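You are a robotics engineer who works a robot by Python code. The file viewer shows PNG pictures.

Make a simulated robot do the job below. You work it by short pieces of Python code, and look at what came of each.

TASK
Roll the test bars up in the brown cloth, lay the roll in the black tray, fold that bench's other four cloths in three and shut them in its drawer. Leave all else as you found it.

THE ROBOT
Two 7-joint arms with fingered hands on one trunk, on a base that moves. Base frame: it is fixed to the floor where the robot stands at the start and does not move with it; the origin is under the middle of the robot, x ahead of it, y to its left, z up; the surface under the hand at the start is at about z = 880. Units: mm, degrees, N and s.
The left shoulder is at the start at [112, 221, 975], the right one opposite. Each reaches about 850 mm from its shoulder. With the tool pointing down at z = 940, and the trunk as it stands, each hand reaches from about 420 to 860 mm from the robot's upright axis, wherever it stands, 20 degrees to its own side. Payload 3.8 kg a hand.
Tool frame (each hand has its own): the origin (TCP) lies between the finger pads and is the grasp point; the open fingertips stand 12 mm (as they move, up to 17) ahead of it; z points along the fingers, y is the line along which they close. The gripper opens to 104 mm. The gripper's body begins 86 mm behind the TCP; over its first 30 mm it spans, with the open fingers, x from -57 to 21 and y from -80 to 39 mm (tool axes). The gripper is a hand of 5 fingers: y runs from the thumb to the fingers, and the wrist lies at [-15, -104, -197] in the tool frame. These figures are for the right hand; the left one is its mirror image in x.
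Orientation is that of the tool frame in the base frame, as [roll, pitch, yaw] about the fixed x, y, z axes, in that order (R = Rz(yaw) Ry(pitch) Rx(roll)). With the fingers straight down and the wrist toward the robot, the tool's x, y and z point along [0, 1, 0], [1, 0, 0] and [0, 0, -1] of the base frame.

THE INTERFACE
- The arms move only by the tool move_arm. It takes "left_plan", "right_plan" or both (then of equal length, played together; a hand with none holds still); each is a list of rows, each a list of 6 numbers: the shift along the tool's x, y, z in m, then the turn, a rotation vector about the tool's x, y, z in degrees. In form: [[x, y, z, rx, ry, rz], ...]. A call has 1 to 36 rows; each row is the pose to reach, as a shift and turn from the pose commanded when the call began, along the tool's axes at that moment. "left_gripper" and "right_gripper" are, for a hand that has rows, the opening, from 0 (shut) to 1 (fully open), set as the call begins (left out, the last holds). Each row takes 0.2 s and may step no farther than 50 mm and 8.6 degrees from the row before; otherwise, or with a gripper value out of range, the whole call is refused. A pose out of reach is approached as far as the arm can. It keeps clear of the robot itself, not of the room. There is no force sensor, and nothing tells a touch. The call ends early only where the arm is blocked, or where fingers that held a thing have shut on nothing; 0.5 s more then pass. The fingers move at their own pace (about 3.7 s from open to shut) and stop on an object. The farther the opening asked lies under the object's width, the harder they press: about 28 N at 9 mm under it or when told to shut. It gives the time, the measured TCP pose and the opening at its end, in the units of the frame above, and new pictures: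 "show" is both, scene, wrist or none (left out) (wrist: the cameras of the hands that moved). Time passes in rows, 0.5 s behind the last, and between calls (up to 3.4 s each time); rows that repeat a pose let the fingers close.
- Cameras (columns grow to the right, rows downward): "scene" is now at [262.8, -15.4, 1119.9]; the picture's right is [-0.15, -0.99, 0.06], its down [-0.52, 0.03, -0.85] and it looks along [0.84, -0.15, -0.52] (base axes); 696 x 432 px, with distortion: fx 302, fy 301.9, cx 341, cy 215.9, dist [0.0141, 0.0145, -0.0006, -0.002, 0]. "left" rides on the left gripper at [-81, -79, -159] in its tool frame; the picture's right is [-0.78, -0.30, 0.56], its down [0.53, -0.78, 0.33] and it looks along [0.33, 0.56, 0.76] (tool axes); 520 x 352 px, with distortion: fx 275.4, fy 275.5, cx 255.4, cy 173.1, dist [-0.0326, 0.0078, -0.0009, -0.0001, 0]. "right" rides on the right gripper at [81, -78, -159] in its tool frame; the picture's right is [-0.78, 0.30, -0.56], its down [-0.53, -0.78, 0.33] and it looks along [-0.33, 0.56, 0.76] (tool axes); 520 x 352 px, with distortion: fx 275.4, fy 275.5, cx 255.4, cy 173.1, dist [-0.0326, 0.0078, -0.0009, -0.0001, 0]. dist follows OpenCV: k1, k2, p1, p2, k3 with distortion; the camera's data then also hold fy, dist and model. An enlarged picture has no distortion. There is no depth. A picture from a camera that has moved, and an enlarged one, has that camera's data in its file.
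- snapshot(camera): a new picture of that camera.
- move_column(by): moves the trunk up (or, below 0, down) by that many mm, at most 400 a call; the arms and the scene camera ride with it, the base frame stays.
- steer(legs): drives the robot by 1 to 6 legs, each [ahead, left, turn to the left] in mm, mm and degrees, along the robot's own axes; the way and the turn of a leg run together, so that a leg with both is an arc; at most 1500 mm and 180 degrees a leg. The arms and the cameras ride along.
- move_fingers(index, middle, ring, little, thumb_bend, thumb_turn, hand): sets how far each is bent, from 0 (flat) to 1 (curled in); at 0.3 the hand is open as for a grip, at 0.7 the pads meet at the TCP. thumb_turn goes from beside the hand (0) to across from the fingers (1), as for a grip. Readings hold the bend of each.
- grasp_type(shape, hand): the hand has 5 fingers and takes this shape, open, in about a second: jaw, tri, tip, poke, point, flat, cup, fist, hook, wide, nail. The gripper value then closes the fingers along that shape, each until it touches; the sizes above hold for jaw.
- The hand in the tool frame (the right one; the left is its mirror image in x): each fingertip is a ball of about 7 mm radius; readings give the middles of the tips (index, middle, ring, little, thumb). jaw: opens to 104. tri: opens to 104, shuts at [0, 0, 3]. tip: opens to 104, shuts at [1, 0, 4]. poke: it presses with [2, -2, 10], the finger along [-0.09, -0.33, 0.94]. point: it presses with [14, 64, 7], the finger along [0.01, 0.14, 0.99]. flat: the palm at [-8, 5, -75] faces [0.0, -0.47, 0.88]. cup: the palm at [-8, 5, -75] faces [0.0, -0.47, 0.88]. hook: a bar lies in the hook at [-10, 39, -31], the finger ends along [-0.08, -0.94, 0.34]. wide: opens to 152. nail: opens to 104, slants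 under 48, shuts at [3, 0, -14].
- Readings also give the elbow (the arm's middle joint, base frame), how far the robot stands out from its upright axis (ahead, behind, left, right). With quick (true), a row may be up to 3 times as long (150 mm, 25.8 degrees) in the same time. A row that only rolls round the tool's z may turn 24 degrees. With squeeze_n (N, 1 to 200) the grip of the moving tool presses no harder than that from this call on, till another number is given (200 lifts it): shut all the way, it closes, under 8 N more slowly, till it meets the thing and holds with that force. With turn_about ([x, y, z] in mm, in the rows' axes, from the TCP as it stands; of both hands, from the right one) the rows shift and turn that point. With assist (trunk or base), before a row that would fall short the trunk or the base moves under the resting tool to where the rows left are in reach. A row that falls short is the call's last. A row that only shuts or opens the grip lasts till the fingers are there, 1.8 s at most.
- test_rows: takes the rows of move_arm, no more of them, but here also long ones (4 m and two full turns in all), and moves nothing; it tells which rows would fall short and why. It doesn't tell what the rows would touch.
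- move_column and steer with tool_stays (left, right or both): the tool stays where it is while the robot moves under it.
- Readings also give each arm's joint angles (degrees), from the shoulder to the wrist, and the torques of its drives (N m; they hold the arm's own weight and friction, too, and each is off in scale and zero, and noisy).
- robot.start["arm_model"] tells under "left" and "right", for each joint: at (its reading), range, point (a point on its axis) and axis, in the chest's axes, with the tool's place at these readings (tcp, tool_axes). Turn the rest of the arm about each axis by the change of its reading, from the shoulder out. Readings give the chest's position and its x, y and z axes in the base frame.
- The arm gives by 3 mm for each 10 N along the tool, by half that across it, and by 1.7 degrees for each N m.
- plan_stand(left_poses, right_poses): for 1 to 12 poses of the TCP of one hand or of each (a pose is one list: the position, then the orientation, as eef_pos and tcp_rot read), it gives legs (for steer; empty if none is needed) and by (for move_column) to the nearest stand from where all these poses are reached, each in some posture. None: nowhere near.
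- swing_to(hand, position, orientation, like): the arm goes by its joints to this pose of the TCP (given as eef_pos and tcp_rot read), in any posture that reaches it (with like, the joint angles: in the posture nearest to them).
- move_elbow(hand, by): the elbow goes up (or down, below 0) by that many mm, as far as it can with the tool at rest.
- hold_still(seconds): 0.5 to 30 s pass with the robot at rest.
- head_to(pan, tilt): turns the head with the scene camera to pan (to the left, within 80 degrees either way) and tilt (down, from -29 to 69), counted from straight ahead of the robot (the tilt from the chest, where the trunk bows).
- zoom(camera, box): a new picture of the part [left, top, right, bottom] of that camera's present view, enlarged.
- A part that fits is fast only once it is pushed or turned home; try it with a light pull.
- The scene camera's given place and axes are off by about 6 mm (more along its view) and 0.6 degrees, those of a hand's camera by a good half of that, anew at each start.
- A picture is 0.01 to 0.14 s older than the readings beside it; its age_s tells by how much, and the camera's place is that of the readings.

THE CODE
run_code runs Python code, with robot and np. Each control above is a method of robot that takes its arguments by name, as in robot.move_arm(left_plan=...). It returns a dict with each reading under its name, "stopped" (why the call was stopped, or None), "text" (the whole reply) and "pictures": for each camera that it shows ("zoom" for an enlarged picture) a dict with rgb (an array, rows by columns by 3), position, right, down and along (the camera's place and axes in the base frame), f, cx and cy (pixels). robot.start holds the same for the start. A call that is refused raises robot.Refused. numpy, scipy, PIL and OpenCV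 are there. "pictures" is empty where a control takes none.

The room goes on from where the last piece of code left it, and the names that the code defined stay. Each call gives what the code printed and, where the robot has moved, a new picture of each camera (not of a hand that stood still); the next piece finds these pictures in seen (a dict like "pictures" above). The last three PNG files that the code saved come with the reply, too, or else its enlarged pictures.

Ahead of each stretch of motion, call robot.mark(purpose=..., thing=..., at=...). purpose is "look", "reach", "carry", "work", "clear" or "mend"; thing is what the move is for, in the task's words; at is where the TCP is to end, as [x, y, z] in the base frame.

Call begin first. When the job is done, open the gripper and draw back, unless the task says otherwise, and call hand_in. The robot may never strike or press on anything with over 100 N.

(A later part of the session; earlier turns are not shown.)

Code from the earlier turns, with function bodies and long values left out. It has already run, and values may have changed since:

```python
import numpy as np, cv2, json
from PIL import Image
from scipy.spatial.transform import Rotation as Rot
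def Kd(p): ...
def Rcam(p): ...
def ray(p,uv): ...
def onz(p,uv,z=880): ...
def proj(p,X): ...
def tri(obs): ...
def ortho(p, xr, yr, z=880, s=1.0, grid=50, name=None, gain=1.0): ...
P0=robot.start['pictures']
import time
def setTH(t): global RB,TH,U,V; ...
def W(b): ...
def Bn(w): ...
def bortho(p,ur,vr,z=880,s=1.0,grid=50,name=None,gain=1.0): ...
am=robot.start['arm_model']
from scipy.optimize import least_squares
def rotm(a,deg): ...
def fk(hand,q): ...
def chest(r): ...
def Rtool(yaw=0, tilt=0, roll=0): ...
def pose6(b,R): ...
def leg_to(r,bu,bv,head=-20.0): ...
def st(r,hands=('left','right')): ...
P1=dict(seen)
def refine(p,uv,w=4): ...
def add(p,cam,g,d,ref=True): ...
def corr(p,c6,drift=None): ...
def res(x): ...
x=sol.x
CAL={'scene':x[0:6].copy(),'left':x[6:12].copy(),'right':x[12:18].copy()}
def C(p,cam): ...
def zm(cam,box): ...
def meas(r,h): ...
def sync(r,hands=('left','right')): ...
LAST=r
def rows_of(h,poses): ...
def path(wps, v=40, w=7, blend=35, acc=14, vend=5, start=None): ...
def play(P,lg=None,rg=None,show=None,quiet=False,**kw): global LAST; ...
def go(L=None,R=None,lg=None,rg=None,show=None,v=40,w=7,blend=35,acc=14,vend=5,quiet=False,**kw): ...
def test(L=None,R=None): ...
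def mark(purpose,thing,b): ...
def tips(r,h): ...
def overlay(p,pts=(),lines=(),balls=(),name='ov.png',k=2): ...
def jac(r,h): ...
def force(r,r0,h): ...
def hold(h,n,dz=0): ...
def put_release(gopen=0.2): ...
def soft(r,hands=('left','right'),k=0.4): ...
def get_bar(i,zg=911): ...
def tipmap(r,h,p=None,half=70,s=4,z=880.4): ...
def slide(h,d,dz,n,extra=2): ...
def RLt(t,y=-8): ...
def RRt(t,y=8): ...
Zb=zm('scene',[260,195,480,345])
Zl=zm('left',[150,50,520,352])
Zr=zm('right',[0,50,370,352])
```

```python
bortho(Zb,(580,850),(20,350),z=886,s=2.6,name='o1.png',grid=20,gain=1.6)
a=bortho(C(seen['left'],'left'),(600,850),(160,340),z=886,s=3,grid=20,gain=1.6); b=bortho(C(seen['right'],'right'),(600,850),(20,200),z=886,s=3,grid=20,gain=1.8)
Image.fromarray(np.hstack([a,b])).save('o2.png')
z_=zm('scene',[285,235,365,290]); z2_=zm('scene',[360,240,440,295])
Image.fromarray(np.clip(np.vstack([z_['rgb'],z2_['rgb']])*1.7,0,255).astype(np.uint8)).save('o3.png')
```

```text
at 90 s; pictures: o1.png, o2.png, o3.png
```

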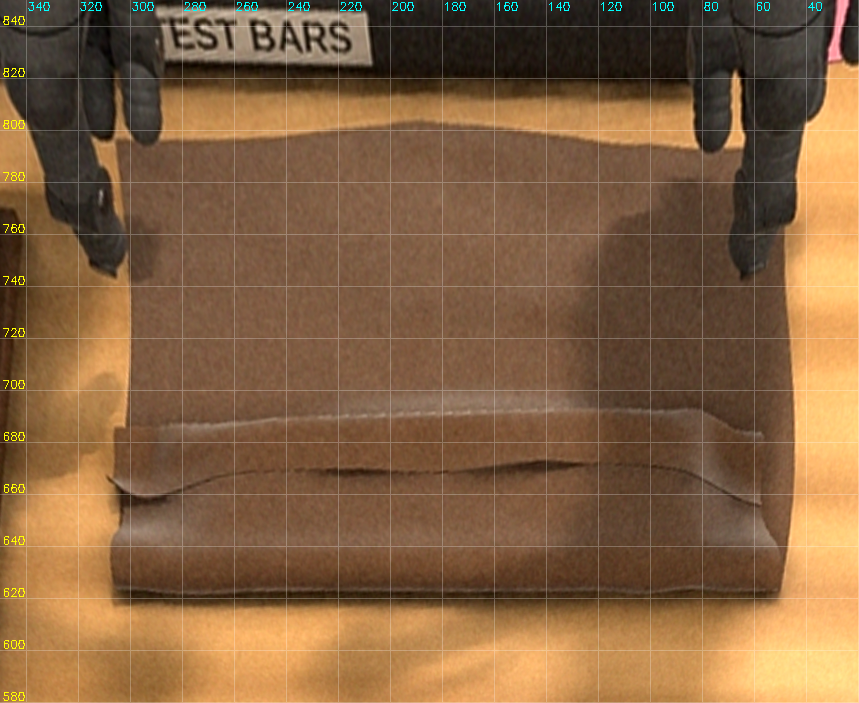

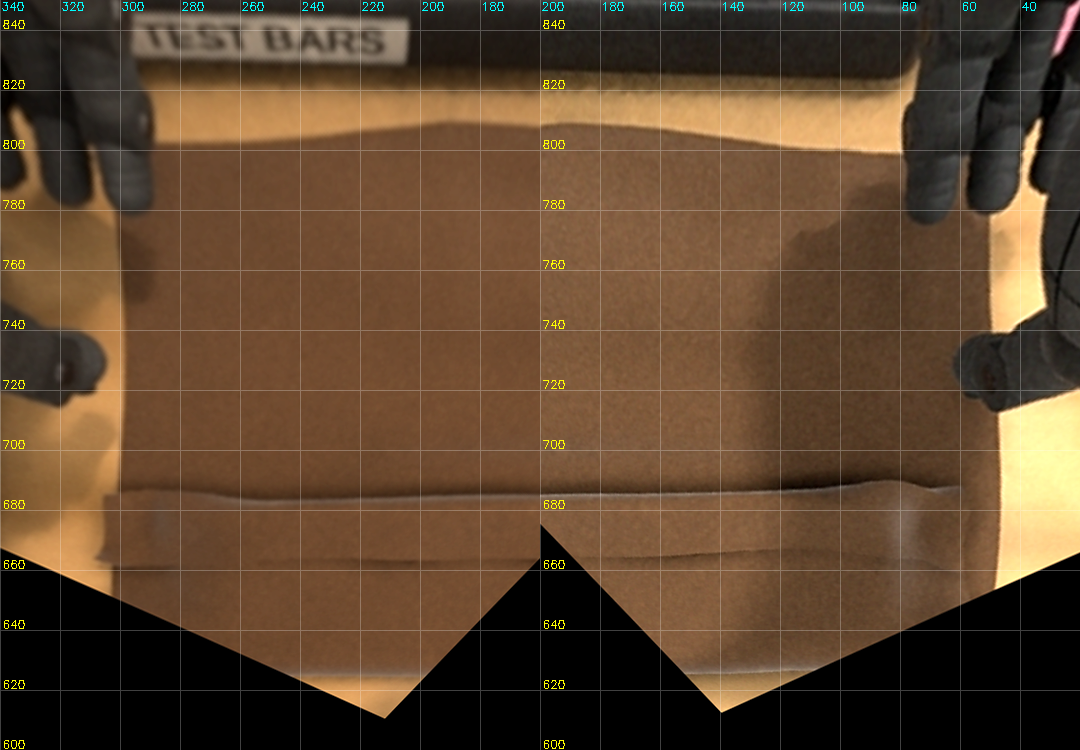

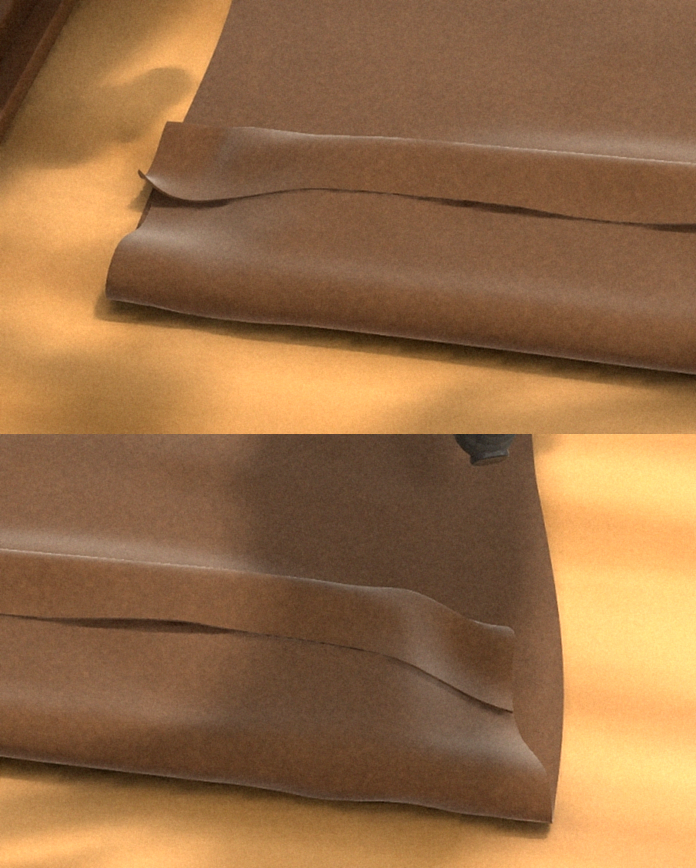

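```python
import shutil, os, sys
print(shutil.which('gcc'),shutil.which('cc'),os.cpu_count(),sys.version)
# tray rim by triangulation from the pictures already taken
Zt=zm('scene',[255,155,435,235]); Ztr=zm('right',[150,0,370,170])
```

```text
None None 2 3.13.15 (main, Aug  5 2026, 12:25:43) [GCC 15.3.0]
at 90 s; pictures: 135_zoom.png, 136_zoom.png
```

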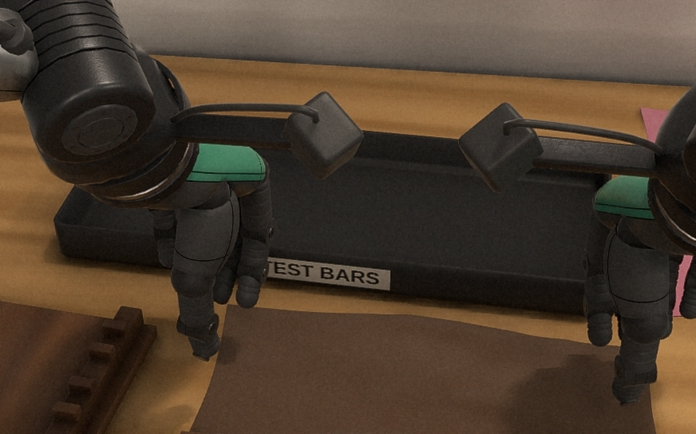

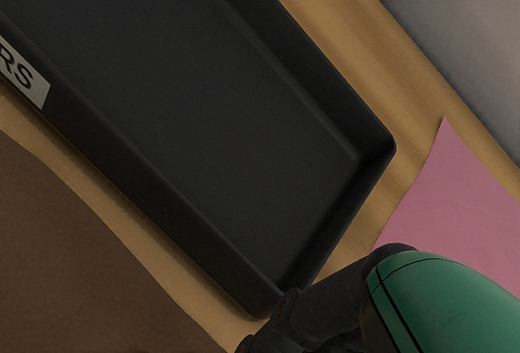

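```python
S1=C(P1['scene'],'scene'); S0=corr(P0['scene'],CAL['scene'],x[18:21])
for obs in ([(Ztr,(396,147)),(S1,(413,178)),(S0,(407,141))],[(S1,(285,168)),(S0,(264,122))]):
    X,e=tri(obs); print(Bn(X).round(1),e)
print(Bn(onz(Ztr,[(255,318),(0,125)],880)).round(1), Bn(onz(S1,[(410,221),(271,204)],880)).round(1))
src='''
import numpy as np, cv2
def simulate(nodes,bars,fing,T,mu_cc=.6,mu_ct=.6,mu_cb=.6,mu_f=1.2,dt=1.5e-4,L=23.5,snap=12,seed=0):
    # units mm, s, kg -> force in mN ; fing(t)-> (K,3) circles x,z,r
    N=len(nodes); nb=len(bars); h=0.7
    K=len(fing(0))
    X=np.vstack([nodes,bars,fing(0)[:,:2]]).astype(float); Vv=np.zeros_like(X); om=np.zeros(len(X))
    m=np.r_[np.full(N,1.5e-3),np.full(nb,.16),np.full(K,.05)]; I=np.r_[np.ones(N)*1e9,np.full(nb,.5*.16*36),np.ones(K)*1e9]
    rad=np.r_[np.full(N,h),np.full(nb,6.),fing(0)[:,2]]; M=len(X)
    pi,sj=np.array([(i,j) for i in range(M) for j in range(N-1) if i>=N or (i!=j and i!=j+1)]).T
    mu=np.where(pi<N,mu_cc,np.where(pi<N+nb,mu_cb,mu_f))
    ba,bb=np.array([(i,j) for i in range(N,N+nb) for j in range(i+1,M)]).T
    k=6000.; ts=np.zeros(len(pi)); tg=np.zeros(M); tb=np.zeros(len(ba)); mug=np.r_[np.full(N,mu_ct),np.full(nb,.5),np.full(K,.8)]
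    out=[]; n=int(T/dt); fmax=0
    for it in range(n):
        t=it*dt; F=np.zeros_like(X); Tq=np.zeros(M); F[:N+nb,1]-=m[:N+nb]*9810; F[:N]-=Vv[:N]*m[:N,None]*8
        if it%10==0: ft=fing(t)[:,:2]
        ff=(ft-X[N+nb:])*1500; fn=np.linalg.norm(ff,axis=1,keepdims=True); ff*=np.minimum(1,12000/(fn+1e-9)); F[N+nb:]+=ff-Vv[N+nb:]*15
        d=X[1:N]-X[:N-1]; l=np.hypot(d[:,0],d[:,1]); e=d/l[:,None]; f=(8000*(l-L)+1.0*((Vv[1:N]-Vv[:N-1])*e).sum(1))[:,None]*e
        F[:N-1]+=f; F[1:N]-=f
        w=X[pi]-X[sj]; s=np.clip((w*e[sj]).sum(1)/l[sj],0,1); dv=w-d[sj]*s[:,None]; dist=np.hypot(dv[:,0],dv[:,1]); pen=rad[pi]+h-dist
        a=np.nonzero(pen>0)[0]; keep=ts[a]; ts[:]=0
        if len(a):
            p=pi[a]; q=sj[a]; sa=s[a][:,None]; nn=dv[a]/dist[a][:,None]; tt=np.c_[-nn[:,1],nn[:,0]]
            vr=Vv[p]-Vv[q]*(1-sa)-Vv[q+1]*sa; fn=np.maximum(0,k*pen[a]-0.8*(vr*nn).sum(1)); vt=(vr*tt).sum(1)-om[p]*rad[p]
            lim=mu[a]*fn; keep=np.clip(keep+vt*dt*3000,-lim,lim); ts[a]=keep; ftn=-np.clip(keep+0.5*vt,-lim,lim)
            f=nn*fn[:,None]+tt*ftn[:,None]; np.add.at(F,p,f); np.add.at(F,q,-f*(1-sa)); np.add.at(F,q+1,-f*sa); np.add.at(Tq,p,-ftn*rad[p])
        pen=rad-X[:,1]; fn=np.maximum(0,k*pen-0.8*Vv[:,1])*(pen>0); vt=Vv[:,0]+om*rad; lim=mug*fn; tg=np.clip(tg+vt*dt*3000,-lim,lim); ftn=-np.clip(tg+.5*vt,-lim,lim)
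        F[:,1]+=fn; F[:,0]+=ftn; Tq+=ftn*rad
        dv=X[ba]-X[bb]; dist=np.hypot(dv[:,0],dv[:,1]); pen=rad[ba]+rad[bb]-dist; nn=dv/dist[:,None]; tt=np.c_[-nn[:,1],nn[:,0]]; vr=Vv[ba]-Vv[bb]
        fn=np.maximum(0,20000*pen-20*(vr*nn).sum(1))*(pen>0); vt=(vr*tt).sum(1)-om[ba]*rad[ba]-om[bb]*rad[bb]; lim=.4*fn; tb=np.clip(tb+vt*dt*10000,-lim,lim); ftn=-np.clip(tb+5*vt,-lim,lim)
        f=nn*fn[:,None]+tt*ftn[:,None]; np.add.at(F,ba,f); np.add.at(F,bb,-f); np.add.at(Tq,ba,-ftn*rad[ba]); np.add.at(Tq,bb,-ftn*rad[bb])
        Vv+=F/m[:,None]*dt; om+=(Tq/I-om*12)*dt; X+=Vv*dt
        if it%(n//snap)==0 or it==n-1: out.append((t,X.copy()))
    return out,N,nb,rad
def draw(res,x0=600,x1=830,s=1.7,cols=3):
    out,N,nb,rad=res; ims=[]
    for t,X in out:
        im=np.full((int(62*s),int((x1-x0)*s),3),255,np.uint8); P=np.c_[(X[:,0]-x0)*s,(60-X[:,1])*s]
        for i in range(N,len(X)): cv2.circle(im,tuple(int(v) for v in P[i]),int(rad[i]*s),(120,120,120) if i<N+nb else (255,0,0),1,16)
        cv2.polylines(im,[(P[:N]*16).astype(np.int32)],False,(140,70,0),1,16,4); cv2.circle(im,tuple(int(v) for v in P[N-1]),2,(0,0,255),-1)
        c=X[N:N+nb].mean(0); a=np.unwrap(np.arctan2(X[:N,1]-c[1],X[:N,0]-c[0]))
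        cv2.putText(im,'%.2f  turns %.2f net %.2f'%(t,np.ptp(a)/6.283,abs(a[-1]-a[0])/6.283),(2,10),0,.35,(0,0,0),1); im[-1]=0; im[:,-1]=0; ims.append(im)
    while len(ims)%cols: ims.append(ims[-1]*0+255)
    return np.vstack([np.hstack(ims[i:i+cols]) for i in range(0,len(ims),cols)])
'''
open('sim2d.py','w').write(src); import importlib, sys; sys.path.insert(0,'.'); import sim2d; importlib.reload(sim2d)
nodes=[(812-23.5*i,.7) for i in range(8)]+[(624.3,4),(641,20),(663.7,15),(687,17),(663.8,20)]
bars=[(640,8.5),(652,7.4),(664,7.4),(676,7.4)]
def keyf(keys):
    keys=[(t,np.array(c,float)) for t,c in keys]
    def f(t):
        for (t0,a),(t1,b) in zip(keys,keys[1:]):
            if t<=t1: return a+(b-a)*max(0,(t-t0))/(t1-t0)
        return keys[-1][1]
    return f
t0=time.time()
res1=sim2d.simulate(nodes,bars,keyf([(0,[[642,40,7]]),(.2,[[642,40,7]]),(.4,[[642,19.5,7]]),(1.4,[[714,19.5,7]]),(1.5,[[716,45,7]])]),1.7,snap=14)
print(time.time()-t0); Image.fromarray(sim2d.draw(res1)).save('s1.png')
```

```text
[979.4  68.  904.5] [0.6, 0.5, 0.3]
[976.7 430.  907.6] [1.6, 1.6]
[[828.8  77.7 880. ]
 [812.8 214.6 880. ]] [[824.9  75.  880. ]
 [839.7 430.4 880. ]]
3.1664392948150635
at 90 s; pictures: s1.png
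```

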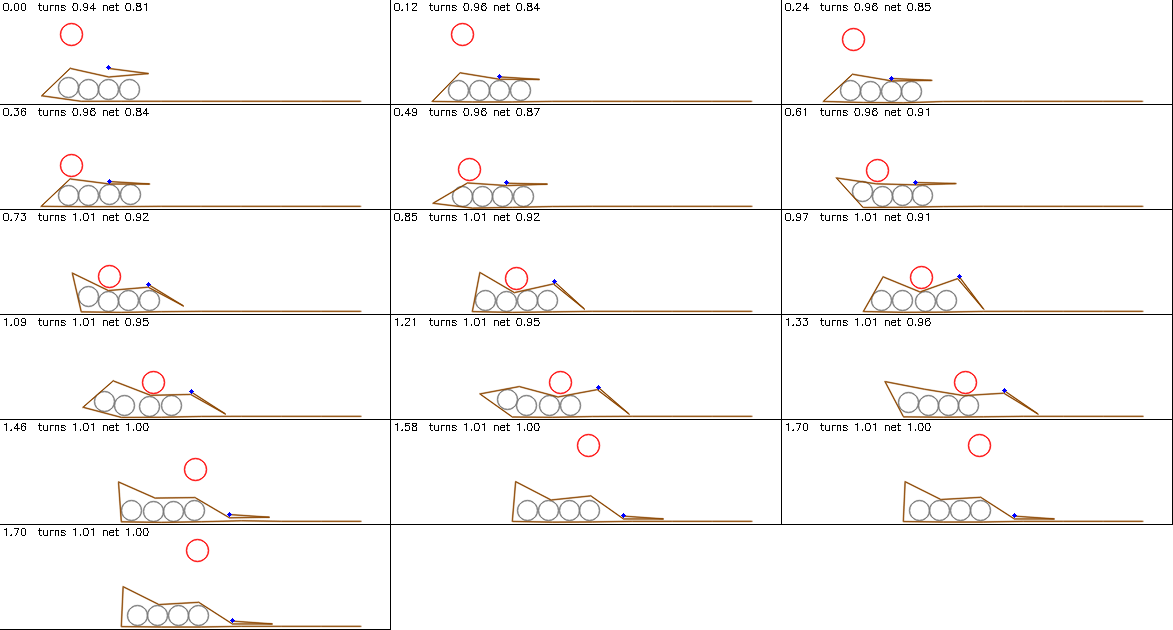

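```python
def hand2d(thumb,finger):
    # thumb, finger tip centres -> circles incl. slanted end links
    t=np.array(thumb,float); f=np.array(finger,float); y=(f-t)/np.linalg.norm(f-t); up=np.array([-y[1],y[0]])
    return [[*t,7],[*(t-y*9+up*9),8],[*f,7],[*(f+y*6+up*11),8]]
def hk(keys): return keyf([(t,hand2d(a,b)) for t,a,b in keys])
keys=[(0,(612,40),(690,40)),(.15,(612,40),(690,40)),(.4,(612,7),(690,8)),(.8,(636,9),(692,8)),(1.1,(655,22),(694,8)),(1.4,(678,36),(712,12)),(1.7,(712,30),(752,20)),(1.9,(730,45),(770,45))]
res=sim2d.simulate(nodes,bars,hk(keys),2.1,snap=17,mu_cc=.5); Image.fromarray(sim2d.draw(res)).save('s1.png')
keys=[(0,(612,40),(690,40)),(.15,(612,40),(690,40)),(.4,(612,7),(690,8)),(1.0,(660,10),(692,8)),(1.2,(664,24),(692,14)),(1.5,(684,40),(706,14)),(1.6,(690,36),(712,10)),(1.8,(710,32),(750,14)),(1.9,(730,45),(770,45))]
res=sim2d.simulate(nodes,bars,hk(keys),2.1,snap=17,mu_cc=.5); Image.fromarray(sim2d.draw(res)).save('s2.png')
```

```text
at 90 s; pictures: s1.png, s2.png
```

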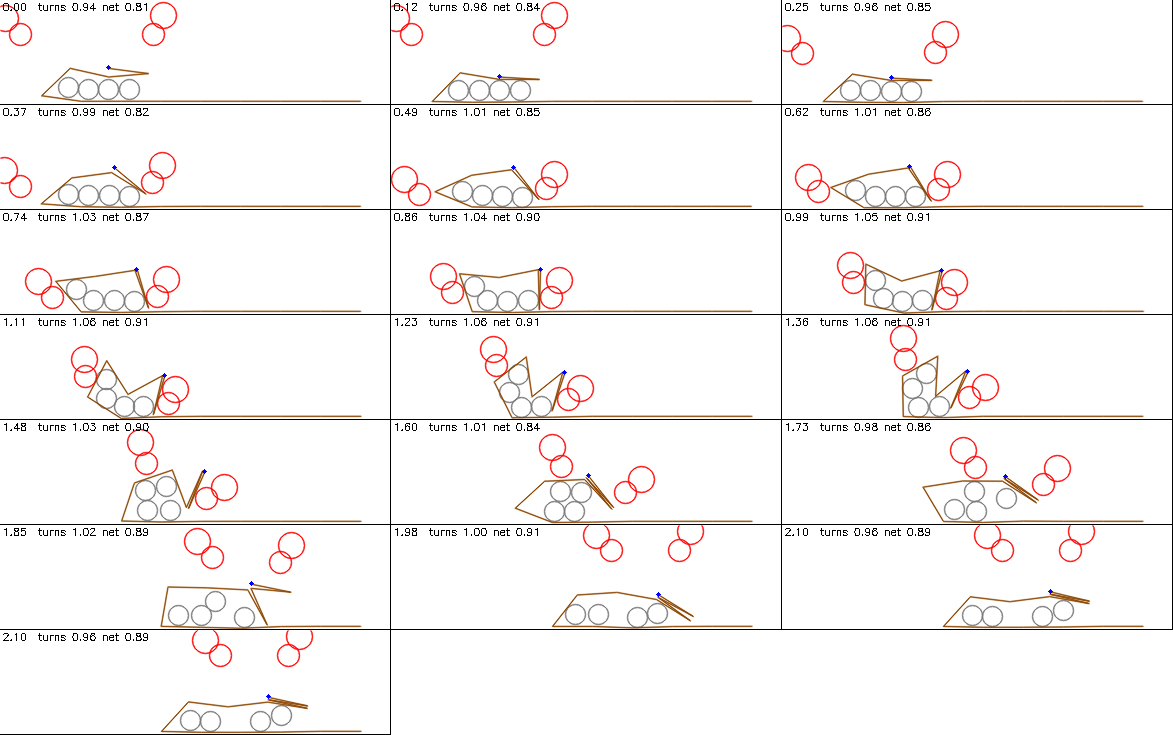

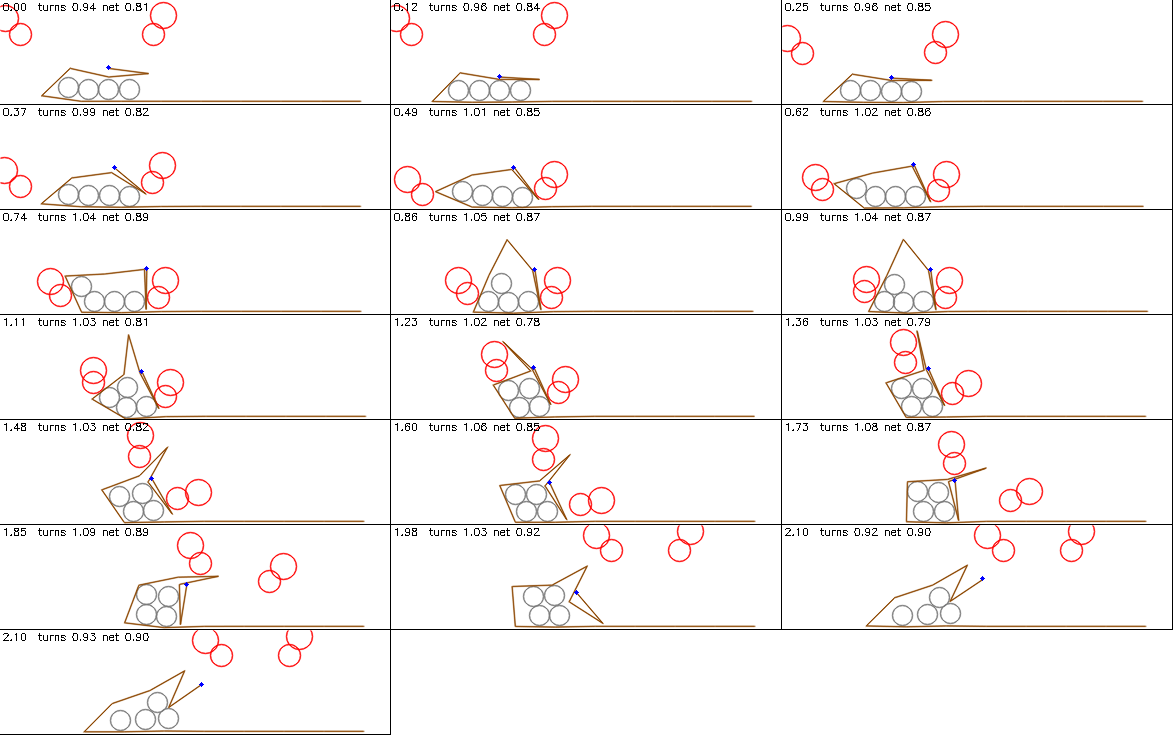

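```python
src='''
import numpy as np
f32=np.float32
def circles(t,f):
    y=f-t; y=y/(np.abs(y)+1e-6); up=y*1j
    return np.stack([t,t-y*9+up*9,f,f+y*6+up*11],-1)
RADF=[7,8,7,8]
def bsim(X0,keys,times,mus,T,dt=2e-4,L=23.5,snap=0,N=13,nb=4):
    # complex coordinates. X0 (B,N+nb) keys (B,K,2) complex thumb,finger ; mus (B,4): cc,ct,cb,f
    B=len(keys); h=.7
    def tgt(t):
        i=min(max(np.searchsorted(times,t)-1,0),len(times)-2); a=min(1,max(0,(t-times[i])/(times[i+1]-times[i]))); k=keys[:,i]*(1-a)+keys[:,i+1]*a
        return circles(k[:,0],k[:,1])
    X=np.concatenate([X0,tgt(0)],1).astype(complex); M=X.shape[1]; V=np.zeros_like(X); om=np.zeros((B,M))
    m=np.r_[np.full(N,2e-3),np.full(nb,.16),np.full(4,.05)]; I=np.r_[np.ones(N)*1e9,np.full(nb,.5*.16*36),np.ones(4)*1e9]
    rad=np.r_[np.full(N,h),np.full(nb,6.),RADF]
    pi,sj=np.array([(i,j) for i in range(M) for j in range(N-1) if i>=N or (i!=j and i!=j+1)]).T
    mu=np.where(pi<N,mus[:,:1],np.where(pi<N+nb,mus[:,2:3],mus[:,3:4]))
    ba,bb=np.array([(i,j) for i in range(N,N+nb) for j in range(i+1,M)]).T
    k=6000.; ts=np.zeros((B,len(pi))); tg=np.zeros((B,M)); tb=np.zeros((B,len(ba)))
    mug=np.concatenate([np.repeat(mus[:,1:2],N,1),np.full((B,nb),.5),np.full((B,4),.8)],1)
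    Sa=np.zeros((len(ba),M)); Sa[np.arange(len(ba)),ba]=1; Sb=np.zeros((len(ba),M)); Sb[np.arange(len(ba)),bb]=1; Sd=(Sa-Sb).astype(complex); Sr=(Sa+Sb)*rad
    n=int(T/dt); out=[]; G=np.r_[-1j*m[:N+nb]*9810,np.zeros(4)]; damp=np.r_[m[:N]*8,np.zeros(nb),np.full(4,15.)]
    def acc(idx,f): return (np.bincount(idx,f.real,B*M)+1j*np.bincount(idx,f.imag,B*M))
    for it in range(n):
        if it%10==0:
            ft=tgt(it*dt)
            d=X[:,1:N]-X[:,:N-1]; w=X[:,pi]-X[:,sj]; s=np.clip((w/d[:,sj]).real,0,1); near=np.abs(w-d[:,sj]*s)<rad[pi]+h+1.5
            ts*=near; b_,c_=np.nonzero(near); P=b_*M+pi[c_]; Q=b_*M+sj[c_]; rp=rad[pi[c_]]; mc=mu[b_,c_]
        F=G-V*damp
        ff=(ft-X[:,N+nb:])*1200; F[:,N+nb:]+=ff*np.minimum(1,8000/(np.abs(ff)+1e-9))
        d=X[:,1:N]-X[:,:N-1]; l=np.abs(d); e=d/l; f=(8000*(l-L)+1.0*((V[:,1:N]-V[:,:N-1])/e).real)*e; F[:,:N-1]+=f; F[:,1:N]-=f
        Xf=X.ravel(); Vf=V.ravel(); dd=Xf[Q+1]-Xf[Q]; w=Xf[P]-Xf[Q]; s=np.clip((w/dd).real,0,1); dv=w-dd*s; dist=np.abs(dv)+1e-9; pen=rp+h-dist; nn=dv/dist
        vr=(Vf[P]-Vf[Q]*(1-s)-Vf[Q+1]*s)/nn; fn=np.maximum(0,k*pen-.8*vr.real)*(pen>0); vt=vr.imag-om.ravel()[P]*rp; lim=mc*fn
        kp=np.clip(ts[b_,c_]+vt*dt*3000,-lim,lim); ts[b_,c_]=kp; ftn=-np.clip(kp+.5*vt,-lim,lim); f=nn*(fn+1j*ftn)
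        F+=acc(np.r_[P,Q,Q+1],np.r_[f,-f*(1-s),-f*s]).reshape(B,M); Tq=np.bincount(P,-ftn*rp,B*M).reshape(B,M)
        pen=rad-X.imag; fn=np.maximum(0,k*pen-.8*V.imag)*(pen>0); vt=V.real+om*rad; lim=mug*fn; tg=np.clip(tg+vt*dt*3000,-lim,lim); ftn=-np.clip(tg+.5*vt,-lim,lim); F+=ftn+1j*fn; Tq=Tq+ftn*rad
        dv=X[:,ba]-X[:,bb]; dist=np.abs(dv); pen=rad[ba]+rad[bb]-dist; nn=dv/dist; vr=(V[:,ba]-V[:,bb])/nn
        fn=np.maximum(0,20000*pen-20*vr.real)*(pen>0); vt=vr.imag-om[:,ba]*rad[ba]-om[:,bb]*rad[bb]; lim=.4*fn; tb=np.clip(tb+vt*dt*10000,-lim,lim); ftn=-np.clip(tb+5*vt,-lim,lim)
        F+=(nn*(fn+1j*ftn))@Sd; Tq-=ftn@Sr
        V+=F/m*dt; om+=(Tq/I-om*12)*dt; X+=V*dt
        if snap and (it%(n//snap)==0 or it==n-1): out.append((it*dt,X.copy()))
    return (out,rad) if snap else X
def metrics(X,N=13,nb=4):
    bars=X[:,N:N+nb]; a=np.unwrap(np.angle(X[:,None,:N]-bars[:,:,None]),axis=2); per=np.ptp(a,axis=2)/6.283
    c=bars.mean(1); a=np.unwrap(np.angle(X[:,:N]-c[:,None]),axis=1)
    return np.ptp(a,axis=1)/6.283,per.min(1),c
X00=np.array([812-23.5*i+.7j for i in range(8)]+[624.3+2j,641+18.5j,664+15j,687.3+15.5j,663.9+17j]+[640+7.6j,652+7.4j,664+7.4j,676+7.4j])
def rnd(rng,B):
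    X=np.tile(X00,(B,1)); X+=rng.normal(0,2,(B,1))
    return X,np.c_[rng.uniform(.4,1,B),rng.uniform(.4,1,B),rng.uniform(.4,1,B),rng.uniform(.9,1.4,B)]
def mk(p):
    k=p.reshape(len(p),-1,2,2); k=k[...,0]+1j*np.maximum(k[...,1],5.5); d=k[:,:,1]-k[:,:,0]
    pen=(np.maximum(0,np.degrees(np.angle(d))-25)+np.maximum(0,-55-np.degrees(np.angle(d)))).sum(1)*.01+np.maximum(0,np.abs(d)-115).sum(1)*.01
    return np.concatenate([k[:,:1].real+45j,k,k[:,-1:]+np.array([-2+35j,4+35j])],1),pen
def tms(K): return np.r_[0,.25+.32*np.arange(K),.25+.32*(K-1)+.2]
if __name__=='__main__':
    import sys,json
    cfg=json.load(open(sys.argv[1])); mean=np.array(cfg['mean'],float).ravel(); sd=np.ones_like(mean)*cfg['sd']; rng=np.random.default_rng(cfg['seed']); K=len(mean)//4
    for g in range(cfg['iters']):
        B=160; p=mean+sd*rng.normal(size=(B,len(mean))); p[:12]=mean; keys,pen=mk(p); X,mus=rnd(rng,B); t=tms(K)
        Xe=bsim(X,keys,t,mus,t[-1]+.25); rg,mn,c=metrics(Xe); tail=(Xe[:,0]-c).real
        J=np.nan_to_num(rg+tail/170+2.5*np.minimum(rg-1,.25)+3*np.minimum(mn-.9,0)-pen,nan=-9)
        el=np.argsort(-J)[:20]; rec=dict(g=g,meanJ=float(J[:12].mean()),mean_rg=np.round(rg[:12],2).tolist(),mean_tail=float(tail[:12].mean()),best=float(J.max()),elite=float(J[el].mean()),mean=mean.round(1).tolist(),bestp=p[el[0]].round(1).tolist())
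        open(sys.argv[1]+'.log','a').write(json.dumps(rec)+'\\n')
        mean=.25*mean+.75*p[el].mean(0); sd=np.maximum(1.5,.5*sd+.5*p[el].std(0)*1.1)
'''
open('bsim.py','w').write(src)
import subprocess
cfgs={'a':dict(mean=[[612,7,690,8],[636,9,692,8],[650,22,694,8],[676,30,706,8],[705,26,735,14],[730,24,765,20]],sd=7,seed=1,iters=22),
      'b':dict(mean=[[640,20,690,8],[660,20,691,8],[678,22,696,7],[695,22,716,10],[712,21,745,16],[730,21,770,20]],sd=6,seed=2,iters=22)}
procs=[]
for n,c in cfgs.items():
    json.dump(c,open(f'cem_{n}.json','w')); procs.append(subprocess.Popen([sys.executable,'bsim.py',f'cem_{n}.json'],env=dict(os.environ,OMP_NUM_THREADS='1',OPENBLAS_NUM_THREADS='1'),stderr=open(f'err_{n}','w')))
time.sleep(50)
def logs(ns='ab',last=30):
    for n in ns:
        print(open(f'err_{n}').read()[-500:])
        if os.path.exists(f'cem_{n}.json.log'):
            for l in open(f'cem_{n}.json.log').readlines()[-last:]:
                d=json.loads(l); print(n,d['g'],round(d['meanJ'],2),round(d['elite'],2),round(d['best'],2),d['mean_rg'],round(d['mean_tail']))
logs()
```

```text
a 0 1.37 2.03 2.29 [0.95, 1.1, 0.97, 1.05, 0.81, 1.12, 0.84, 0.82, 1.11, 1.01, 1.04, 0.99] 91
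a 1 1.76 2.15 2.61 [1.04, 1.01, 1.0, 0.95, 1.01, 1.1, 0.95, 1.14, 1.24, 0.95, 1.14, 1.02] 105
a 2 1.73 2.2 2.55 [1.02, 1.01, 1.1, 1.01, 1.01, 1.13, 1.01, 1.0, 0.95, 1.36, 1.0, 1.01] 101

b 0 1.9 2.12 2.25 [1.05, 1.06, 1.05, 1.05, 1.06, 1.04, 1.04, 1.05, 1.04, 1.05, 1.06, 1.05] 123
b 1 1.96 2.19 2.3 [1.05, 1.11, 1.06, 1.05, 1.04, 1.04, 1.04, 1.04, 1.04, 1.05, 1.04, 1.04] 132
b 2 2.03 2.23 2.42 [1.12, 1.05, 1.04, 1.06, 1.05, 1.11, 1.12, 1.13, 1.01, 1.12, 1.04, 1.05] 132
at 90 s; pictures: none, as the robot has not moved
```

```python
time.sleep(100); logs()
```

```text
a 0 1.37 2.03 2.29 [0.95, 1.1, 0.97, 1.05, 0.81, 1.12, 0.84, 0.82, 1.11, 1.01, 1.04, 0.99] 91
a 1 1.76 2.15 2.61 [1.04, 1.01, 1.0, 0.95, 1.01, 1.1, 0.95, 1.14, 1.24, 0.95, 1.14, 1.02] 105
a 2 1.73 2.2 2.55 [1.02, 1.01, 1.1, 1.01, 1.01, 1.13, 1.01, 1.0, 0.95, 1.36, 1.0, 1.01] 101
a 3 1.99 2.28 2.54 [1.3, 1.07, 1.01, 1.08, 1.41, 1.02, 1.02, 1.19, 1.17, 1.08, 1.05, 1.03] 106
a 4 1.76 2.3 2.63 [1.1, 1.01, 1.3, 0.97, 1.09, 1.0, 1.12, 1.01, 1.18, 1.14, 1.37, 1.03] 92
a 5 1.85 2.29 2.57 [1.0, 1.12, 1.1, 1.02, 1.04, 1.0, 1.12, 1.26, 1.25, 1.4, 0.96, 1.1] 93
a 6 1.93 2.28 2.56 [1.04, 1.01, 1.14, 1.11, 1.15, 1.14, 1.17, 1.01, 1.26, 1.13, 1.03, 1.13] 105
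a 7 1.85 2.37 2.61 [1.31, 1.02, 1.01, 0.69, 1.44, 1.0, 1.13, 1.14, 1.13, 1.0, 1.14, 1.12] 103
a 8 1.8 2.43 2.64 [1.1, 1.01, 1.02, 1.02, 1.12, 1.14, 1.14, 1.13, 1.04, 1.02, 1.43, 0.88] 107
a 9 1.87 2.44 2.62 [1.03, 1.14, 1.14, 1.09, 1.16, 1.02, 1.0, 0.99, 1.13, 1.48, 1.0, 1.14] 99

b 0 1.9 2.12 2.25 [1.05, 1.06, 1.05, 1.05, 1.06, 1.04, 1.04, 1.05, 1.04, 1.05, 1.06, 1.05] 123
b 1 1.96 2.19 2.3 [1.05, 1.11, 1.06, 1.05, 1.04, 1.04, 1.04, 1.04, 1.04, 1.05, 1.04, 1.04] 132
b 2 2.03 2.23 2.42 [1.12, 1.05, 1.04, 1.06, 1.05, 1.11, 1.12, 1.13, 1.01, 1.12, 1.04, 1.05] 132
b 3 2.19 2.26 2.47 [1.13, 1.15, 1.12, 1.11, 1.09, 1.1, 1.15, 1.14, 1.14, 1.11, 1.14, 1.11] 128
b 4 2.19 2.27 2.32 [1.11, 1.14, 1.14, 1.12, 1.15, 1.15, 1.09, 1.14, 1.11, 1.11, 1.15, 1.11] 128
b 5 2.25 2.28 2.33 [1.14, 1.14, 1.14, 1.15, 1.15, 1.14, 1.15, 1.11, 1.14, 1.15, 1.12, 1.14] 128
b 6 2.15 2.29 2.33 [1.06, 1.15, 1.14, 1.14, 1.05, 1.12, 1.15, 1.14, 1.15, 1.13, 1.04, 1.05] 130
b 7 2.25 2.3 2.39 [1.14, 1.15, 1.14, 1.14, 1.09, 1.14, 1.14, 1.15, 1.13, 1.15, 1.16, 1.14] 129
b 8 2.25 2.31 2.37 [1.15, 1.13, 1.14, 1.15, 1.13, 1.15, 1.15, 1.15, 1.15, 1.15, 1.12, 1.13] 129
b 9 2.25 2.32 2.48 [1.15, 1.15, 1.15, 1.15, 1.14, 1.14, 1.15, 1.15, 1.14, 1.15, 1.15, 1.06] 130
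at 90 s; pictures: none, as the robot has not moved
```

```python
time.sleep(110); logs(last=9)
```

```text
a 10 1.55 2.49 2.62 [0.91, 1.03, 1.01, 1.01, 0.95, 1.11, 1.37, 1.43, 0.99, 1.11, 0.77, 1.01] 88
a 11 1.31 2.54 2.62 [0.77, 1.17, 1.01, 1.09, 1.11, 0.95, 1.02, 1.0, 1.0, 1.05, 1.14, 0.54] 88
a 12 2.04 2.59 2.63 [1.43, 1.07, 1.43, 1.16, 1.43, 1.04, 1.38, 1.12, 1.02, 1.43, 0.95, 1.0] 90
a 13 1.6 2.59 2.64 [1.01, 1.03, 1.22, 1.44, 1.01, 0.93, 1.01, 1.44, 1.07, 1.0, 1.23, 1.4] 80
a 14 2.22 2.59 2.64 [1.02, 1.44, 1.09, 1.12, 1.43, 1.31, 1.15, 1.37, 1.08, 1.43, 1.01, 1.43] 96
a 15 1.94 2.61 2.64 [1.02, 1.38, 1.41, 1.6, 1.34, 1.44, 1.44, 1.44, 0.88, 1.44, 0.79, 1.01] 83
a 16 2.09 2.61 2.63 [1.43, 1.43, 1.02, 1.17, 1.44, 1.11, 1.01, 1.02, 1.27, 1.0, 1.1, 1.25] 94
a 17 1.97 2.61 2.67 [0.98, 1.06, 0.93, 1.44, 1.4, 1.43, 1.44, 1.09, 1.0, 1.08, 1.43, 1.36] 85
a 18 1.97 2.6 2.64 [1.02, 1.43, 1.43, 0.9, 1.38, 1.44, 1.44, 1.03, 1.09, 1.46, 0.91, 1.43] 82

b 10 2.28 2.31 2.46 [1.14, 1.16, 1.15, 1.15, 1.14, 1.15, 1.14, 1.14, 1.14, 1.15, 1.15, 1.15] 130
b 11 2.25 2.32 2.42 [1.14, 1.05, 1.13, 1.14, 1.15, 1.15, 1.15, 1.15, 1.15, 1.14, 1.14, 1.16] 130
b 12 2.26 2.32 2.35 [1.04, 1.15, 1.15, 1.15, 1.15, 1.15, 1.15, 1.15, 1.14, 1.14, 1.15, 1.14] 132
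b 13 2.27 2.33 2.48 [1.14, 1.15, 1.16, 1.15, 1.15, 1.15, 1.15, 1.15, 1.06, 1.16, 1.14, 1.16] 132
b 14 2.31 2.34 2.42 [1.15, 1.14, 1.15, 1.15, 1.15, 1.15, 1.15, 1.16, 1.15, 1.16, 1.16, 1.15] 131
b 15 2.29 2.32 2.35 [1.15, 1.14, 1.15, 1.14, 1.15, 1.11, 1.15, 1.15, 1.15, 1.15, 1.15, 1.16] 133
b 16 2.3 2.35 2.47 [1.14, 1.15, 1.15, 1.14, 1.14, 1.15, 1.15, 1.15, 1.15, 1.15, 1.15, 1.15] 133
b 17 2.3 2.34 2.43 [1.14, 1.15, 1.15, 1.16, 1.15, 1.15, 1.16, 1.16, 1.14, 1.16, 1.15, 1.14] 132
b 18 2.29 2.35 2.46 [1.15, 1.15, 1.13, 1.11, 1.15, 1.15, 1.15, 1.15, 1.15, 1.15, 1.15, 1.15] 133
at 90 s; pictures: none, as the robot has not moved
```

```python
import bsim; importlib.reload(bsim)
def lastlog(n): return json.loads(open(f'cem_{n}.json.log').readlines()[-1])
def show_batch(out,rad,b,name,**kw):
    Image.fromarray(sim2d.draw(([(t,np.c_[X[b].real,X[b].imag]) for t,X in out],13,4,rad),**kw)).save(name)
pa=np.array([lastlog('a')['mean']]*6+[lastlog('b')['mean']]*2); print(pa[0].reshape(-1,4),pa[-1].reshape(-1,4))
keys,_=bsim.mk(pa); X,mus=bsim.rnd(np.random.default_rng(0),8); t=bsim.tms(6)
out,rad=bsim.bsim(X,keys,t,mus,t[-1]+.25,snap=17); rg,mn,c=bsim.metrics(out[-1][1]); print(rg.round(2))
show_batch(out,rad,int(np.argmax(rg[:6])),'s1.png'); show_batch(out,rad,7,'s2.png')
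```

```text
[[ 6.059e+02  4.800e+00  6.850e+02  4.900e+00]
 [ 6.431e+02  6.000e-01  6.860e+02  8.700e+00]
 [ 6.553e+02  2.370e+01  6.887e+02 -6.000e-01]
 [ 6.670e+02  2.460e+01  7.034e+02  5.900e+00]
 [ 6.897e+02  2.350e+01  7.423e+02  7.000e+00]
 [ 7.373e+02  2.000e+01  7.742e+02  2.180e+01]] [[651.6  22.7 692.2  14.6]
 [661.3  26.3 682.6   5.3]
 [679.2  21.1 693.9   5.4]
 [689.1  13.5 719.2   6.7]
 [706.9  16.1 746.9  13.9]
 [728.9  14.5 778.7  22.6]]
[1.43 1.44 1.44 1.43 1.13 1.14 1.14 1.16]
at 90 s; pictures: s1.png, s2.png
```

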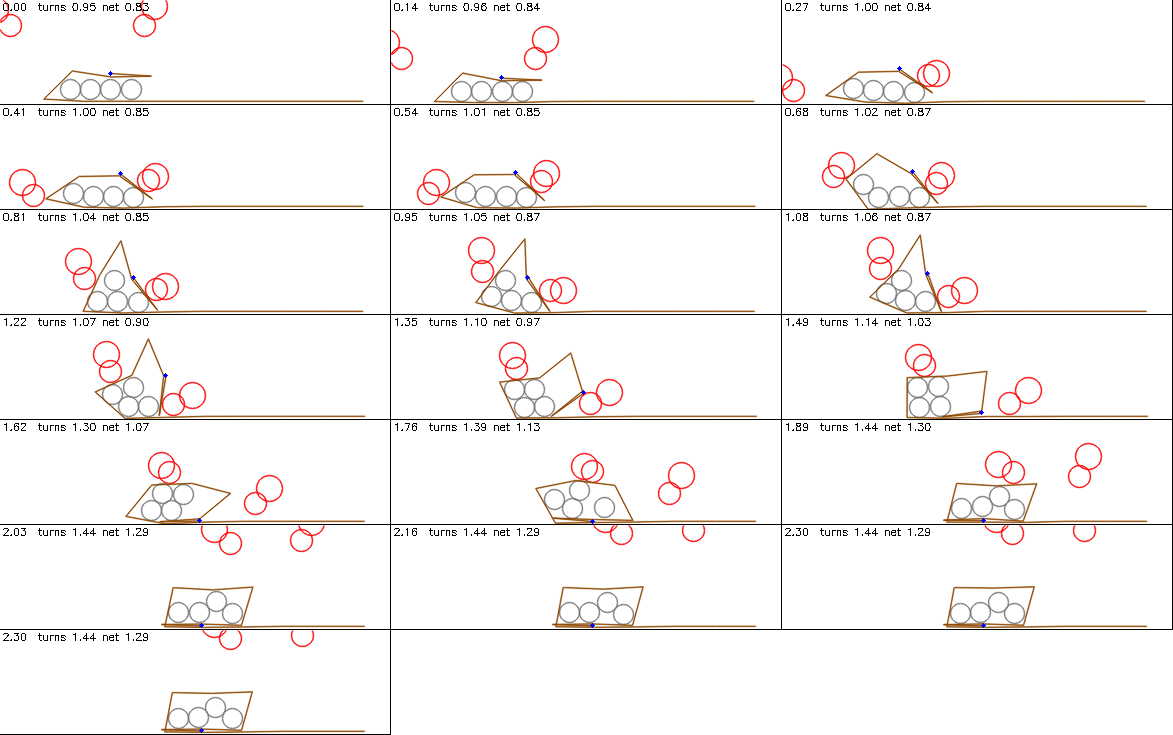

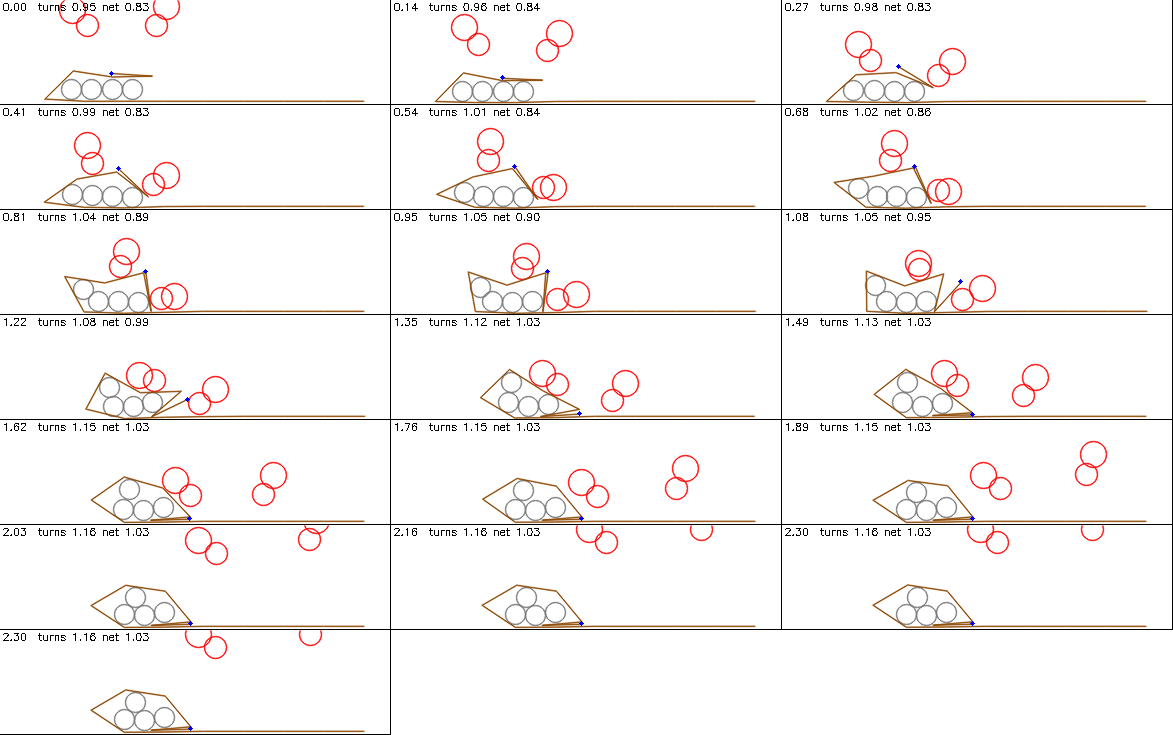

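```python
for p_ in procs: p_.kill()
s_=open('bsim.py').read()
s_=s_.replace("*1200; F[:,N+nb:]+=ff*np.minimum(1,8000/(np.abs(ff)+1e-9))","*np.array([2000,700,2000,700]); F[:,N+nb:]+=ff*np.minimum(1,20000/(np.abs(ff)+1e-9)); FM[:]=np.maximum(FM,np.abs(ff).max(1)/1000)")
s_=s_.replace("n=int(T/dt); out=[];","global FM; FM=np.zeros(B); n=int(T/dt); out=[];")
s_=s_.replace("-55-np.degrees","-36-np.degrees").replace("rng.normal(0,2,(B,1))","rng.normal(0,2.5,(B,1))").replace("np.maximum(k[...,1],5.5)","np.maximum(k[...,1],7)")
s_=s_.replace("+np.maximum(0,np.abs(d)-115).sum(1)*.01","+np.maximum(0,np.abs(d)-115).sum(1)*.01+np.maximum(0,20-np.abs(d)).sum(1)*.01")
s_=s_.replace("+3*np.minimum(mn-.9,0)-pen","+3*np.minimum(mn-.9,0)-pen-.01*np.maximum(0,FM-12)")
# score each candidate on 4 random worlds
s_=s_.replace("B=160; p=mean+sd*rng.normal(size=(B,len(mean))); p[:12]=mean;","B=240; p=mean+sd*rng.normal(size=(B//4,len(mean))); p[:3]=mean; p=np.repeat(p,4,0);")
s_=s_.replace("el=np.argsort(-J)[:20];","J4=np.repeat(.5*J.reshape(-1,4).mean(1)+.5*J.reshape(-1,4).min(1),4); el=np.argsort(-J4)[:40];")
open('bsim.py','w').write(s_)
cfgs={'c':dict(mean=[[650,24,692,14],[660,25,686,7],[675,22,697,7],[689,16,719,8],[707,17,747,14]],sd=4,seed=1,iters=20),
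      'd':dict(mean=[[640,22,690,8],[660,23,688,7],[678,22,700,7],[697,20,730,10],[720,20,760,16]],sd=5,seed=2,iters=20)}
def launch(cfgs,script='bsim.py'):
    global procs; procs=[]
    for n,c in cfgs.items():
        json.dump(c,open(f'cem_{n}.json','w')); procs.append(subprocess.Popen([sys.executable,script,f'cem_{n}.json'],env=dict(os.environ,OMP_NUM_THREADS='1',OPENBLAS_NUM_THREADS='1'),stderr=open(f'err_{n}','w')))
launch(cfgs)
for yaw,tilt,p_ in[(90,25,[761,-60,925]),(60,20,[760,-90,925]),(70,10,[750,-70,925])]: test(R=[([740,20,960],RRt(0)),(p_,Rtool(yaw=yaw,tilt=tilt))])
time.sleep(200); logs('cd')
```

```text
right hand would fall short: row 2 (row 2: joint 7 at its end (1 is at the shoulder); short by 62.0 mm and 58.0 degrees; the last pose is in reach with the trunk moved by -200.0 mm; with assist the robot looks for a place from which the rows are in reach)
right fingertips at the last pose, as now bent (base frame): [[696.0, -293.0, 931.0], [712.0, -299.0, 931.0], [727.0, -305.0, 935.0], [740.0, -313.0, 947.0], [686.0, -337.0, 912.0]]
right hand would fall short: row 2 (row 2: joint 7 at its end (1 is at the shoulder); short by 62.0 mm and 30.0 degrees; another posture of the arm reaches the last pose; with assist the robot looks for a place from which the rows are in reach)
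right fingertips at the last pose, as now bent (base frame): [[697.0, -325.0, 929.0], [708.0, -338.0, 929.0], [718.0, -351.0, 933.0], [726.0, -364.0, 945.0], [665.0, -359.0, 913.0]]
right hand would fall short: row 2 (row 2: joint 7 at its end (1 is at the shoulder); short by 54.0 mm and 36.0 degrees; another posture of the arm reaches the last pose; with assist the robot looks for a place from which the rows are in reach)
right fingertips at the last pose, as now bent (base frame): [[691.0, -300.0, 925.0], [704.0, -311.0, 925.0], [717.0, -321.0, 929.0], [728.0, -331.0, 941.0], [665.0, -341.0, 917.0]]

c 0 2.24 2.22 2.35 [1.15, 1.15, 1.15, 1.11, 1.13, 1.14, 1.15, 1.15, 1.04, 1.14, 1.16, 1.15] 131
c 1 2.26 2.24 2.3 [1.16, 1.14, 1.1, 1.13, 1.15, 1.15, 1.15, 1.15, 1.15, 1.14, 1.15, 1.15] 130
c 2 2.27 2.25 2.32 [1.15, 1.15, 1.13, 1.14, 1.15, 1.14, 1.15, 1.15, 1.14, 1.16, 1.14, 1.15] 129
c 3 2.28 2.25 2.31 [1.15, 1.15, 1.14, 1.15, 1.15, 1.15, 1.12, 1.15, 1.15, 1.15, 1.15, 1.15] 130
c 4 2.17 2.27 2.36 [1.01, 1.14, 1.15, 1.12, 1.04, 1.1, 1.14, 1.14, 1.14, 1.14, 1.15, 1.15] 130
c 5 2.25 2.26 2.36 [1.15, 1.15, 1.14, 1.17, 1.13, 1.15, 1.15, 1.14, 1.15, 1.11, 1.15, 1.15] 130
c 6 2.22 2.26 2.33 [1.12, 1.14, 1.12, 1.14, 1.15, 1.15, 1.13, 1.15, 1.14, 1.14, 1.11, 1.12] 130
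c 7 2.23 2.26 2.38 [1.14, 1.14, 1.14, 1.04, 1.14, 1.14, 1.15, 1.14, 1.14, 1.14, 1.12, 1.15] 131
c 8 2.27 2.26 2.36 [1.16, 1.09, 1.15, 1.15, 1.15, 1.16, 1.14, 1.15, 1.15, 1.14, 1.14, 1.14] 130
c 9 2.2 2.26 2.35 [1.11, 1.1, 1.15, 1.14, 1.1, 1.16, 1.04, 1.15, 1.15, 1.13, 1.15, 1.12] 131
c 10 2.26 2.28 2.36 [1.15, 1.15, 1.16, 1.15, 1.15, 1.04, 1.14, 1.15, 1.16, 1.14, 1.15, 1.15] 131
c 11 2.22 2.26 2.35 [1.15, 1.16, 1.13, 1.15, 1.15, 1.15, 1.14, 1.12, 1.14, 1.01, 1.15, 1.16] 129

d 0 2.0 2.05 2.29 [1.05, 1.1, 1.07, 1.05, 1.13, 1.08, 1.04, 1.04, 1.09, 1.04, 1.04, 1.08] 130
d 1 2.03 2.16 2.44 [1.06, 1.09, 1.09, 1.08, 1.05, 1.06, 1.13, 1.09, 1.06, 1.11, 1.08, 1.08] 126
d 2 2.17 2.16 2.41 [1.12, 1.14, 1.11, 1.13, 1.13, 1.12, 1.11, 1.12, 1.1, 1.11, 1.14, 1.09] 128
d 3 2.14 2.17 2.3 [1.14, 1.14, 1.1, 1.16, 1.11, 1.13, 1.11, 1.11, 1.12, 1.01, 1.14, 1.12] 128
d 4 2.2 2.22 2.3 [1.15, 1.15, 1.15, 1.08, 1.13, 1.14, 1.13, 1.11, 1.15, 1.11, 1.12, 1.15] 129
d 5 2.24 2.24 2.3 [1.12, 1.14, 1.14, 1.14, 1.13, 1.14, 1.15, 1.14, 1.14, 1.13, 1.15, 1.15] 129
d 6 2.24 2.23 2.29 [1.14, 1.15, 1.14, 1.15, 1.15, 1.15, 1.14, 1.13, 1.12, 1.14, 1.12, 1.14] 128
d 7 2.22 2.24 2.3 [1.13, 1.14, 1.11, 1.11, 1.14, 1.14, 1.14, 1.13, 1.14, 1.14, 1.15, 1.13] 128
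d 8 2.22 2.25 2.3 [1.13, 1.14, 1.12, 1.15, 1.14, 1.15, 1.12, 1.14, 1.15, 1.14, 1.12, 1.13] 128
d 9 2.25 2.24 2.31 [1.15, 1.15, 1.13, 1.15, 1.14, 1.15, 1.13, 1.14, 1.14, 1.12, 1.15, 1.15] 129
d 10 2.18 2.23 2.31 [1.15, 1.12, 1.08, 1.15, 1.14, 1.01, 1.15, 1.15, 1.12, 1.11, 1.14, 1.15] 130
d 11 2.25 2.25 2.33 [1.14, 1.14, 1.15, 1.15, 1.14, 1.15, 1.14, 1.15, 1.15, 1.13, 1.13, 1.15] 128
d 12 2.2 2.25 2.3 [1.15, 1.13, 1.12, 1.15, 1.14, 1.13, 1.14, 1.15, 1.15, 1.01, 1.14, 1.13] 130
at 90 s; pictures: scene
```

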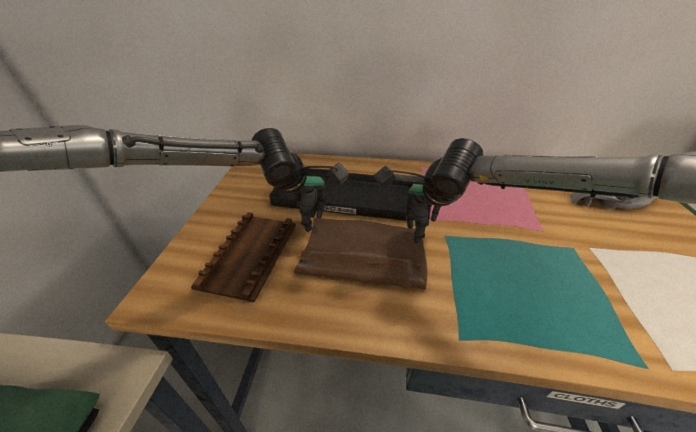

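```python
time.sleep(60)
for p_ in procs: p_.kill()
importlib.reload(bsim)
pa=np.array([lastlog('c')['mean']]*16+[lastlog('d')['mean']]*16); print(pa[0].reshape(-1,4).round().astype(int),pa[-1].reshape(-1,4).round().astype(int))
keys,_=bsim.mk(pa); X,mus=bsim.rnd(np.random.default_rng(0),32); t=bsim.tms(5)
out,rad=bsim.bsim(X,keys,t,mus,t[-1]+.25,snap=17); rg,mn,c=bsim.metrics(out[-1][1]); print(rg.round(2),bsim.FM.round())
show_batch(out,rad,0,'s1.png'); show_batch(out,rad,20,'s2.png'); END1=out[-1][1][:,:17][rg>1.12]
def ik(h,b,R,q0,r=None,wq=0.02):
    r=r or LAST; cp,cR=chest(r); pt=cR.T@(W(b)-cp); Rt=cR.T@RB@R; lim=np.array(am[h]['range']); q0=np.clip(np.array(q0,float),lim[:,0]+3.1,lim[:,1]-3.1)
    def f(q):
        p,Rr,_=fk(h,q); return np.r_[p-pt,Rot.from_matrix(Rr@Rt.T).as_rotvec(degrees=True)*4,wq*(q-q0)*[1,1,4,1,1,1,1]]
    s=least_squares(f,q0,bounds=(lim[:,0]+3,lim[:,1]-3),max_nfev=60); return s.x,np.linalg.norm(s.fun[:6])
CAMT={'right':(np.array([81,-78,-159.]),np.array([[-.78,.30,-.56],[-.53,-.78,.33],[-.33,.56,.76]])),'left':(np.array([-81,-78,-159.]),np.array([[-.78,-.30,.56],[.53,-.78,.33],[.33,.56,.76]]))}
def camview(h,b,R,X):
    c=np.array(b)+R@CAMT[h][0]; d=(np.array(X)-c)@(CAMT[h][1]@R.T).T; return c,d[...,:2]/d[...,2:]*275+[255,173]
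for yaw,tilt,roll,b in[(10,0,45,[720,-80,925]),(0,0,55,[720,-70,930]),(15,-10,50,[720,-80,930]),(0,-15,60,[700,-70,935]),(20,0,60,[740,-60,935])]:
    R=rotm([1,0,0],roll)@Rtool(yaw=yaw,tilt=tilt); c,uv=camview('right',b,R,[[650,55,890],[750,55,890],[680,180,890]]); q,e=ik('right',b,R,LAST['right_joint angles'])
    print(yaw,tilt,roll,c.round(),uv.round().tolist(),q.round(),round(e,1))
```

```text
Traceback (most recent call last):
  File "code50", line 4, in <module>
    importlib.reload(bsim)
    ~~~~~~~~~~~~~~~~^^^^^^
ImportError: module bsim not in sys.modules
at 90 s; pictures: none, as the robot has not moved
```

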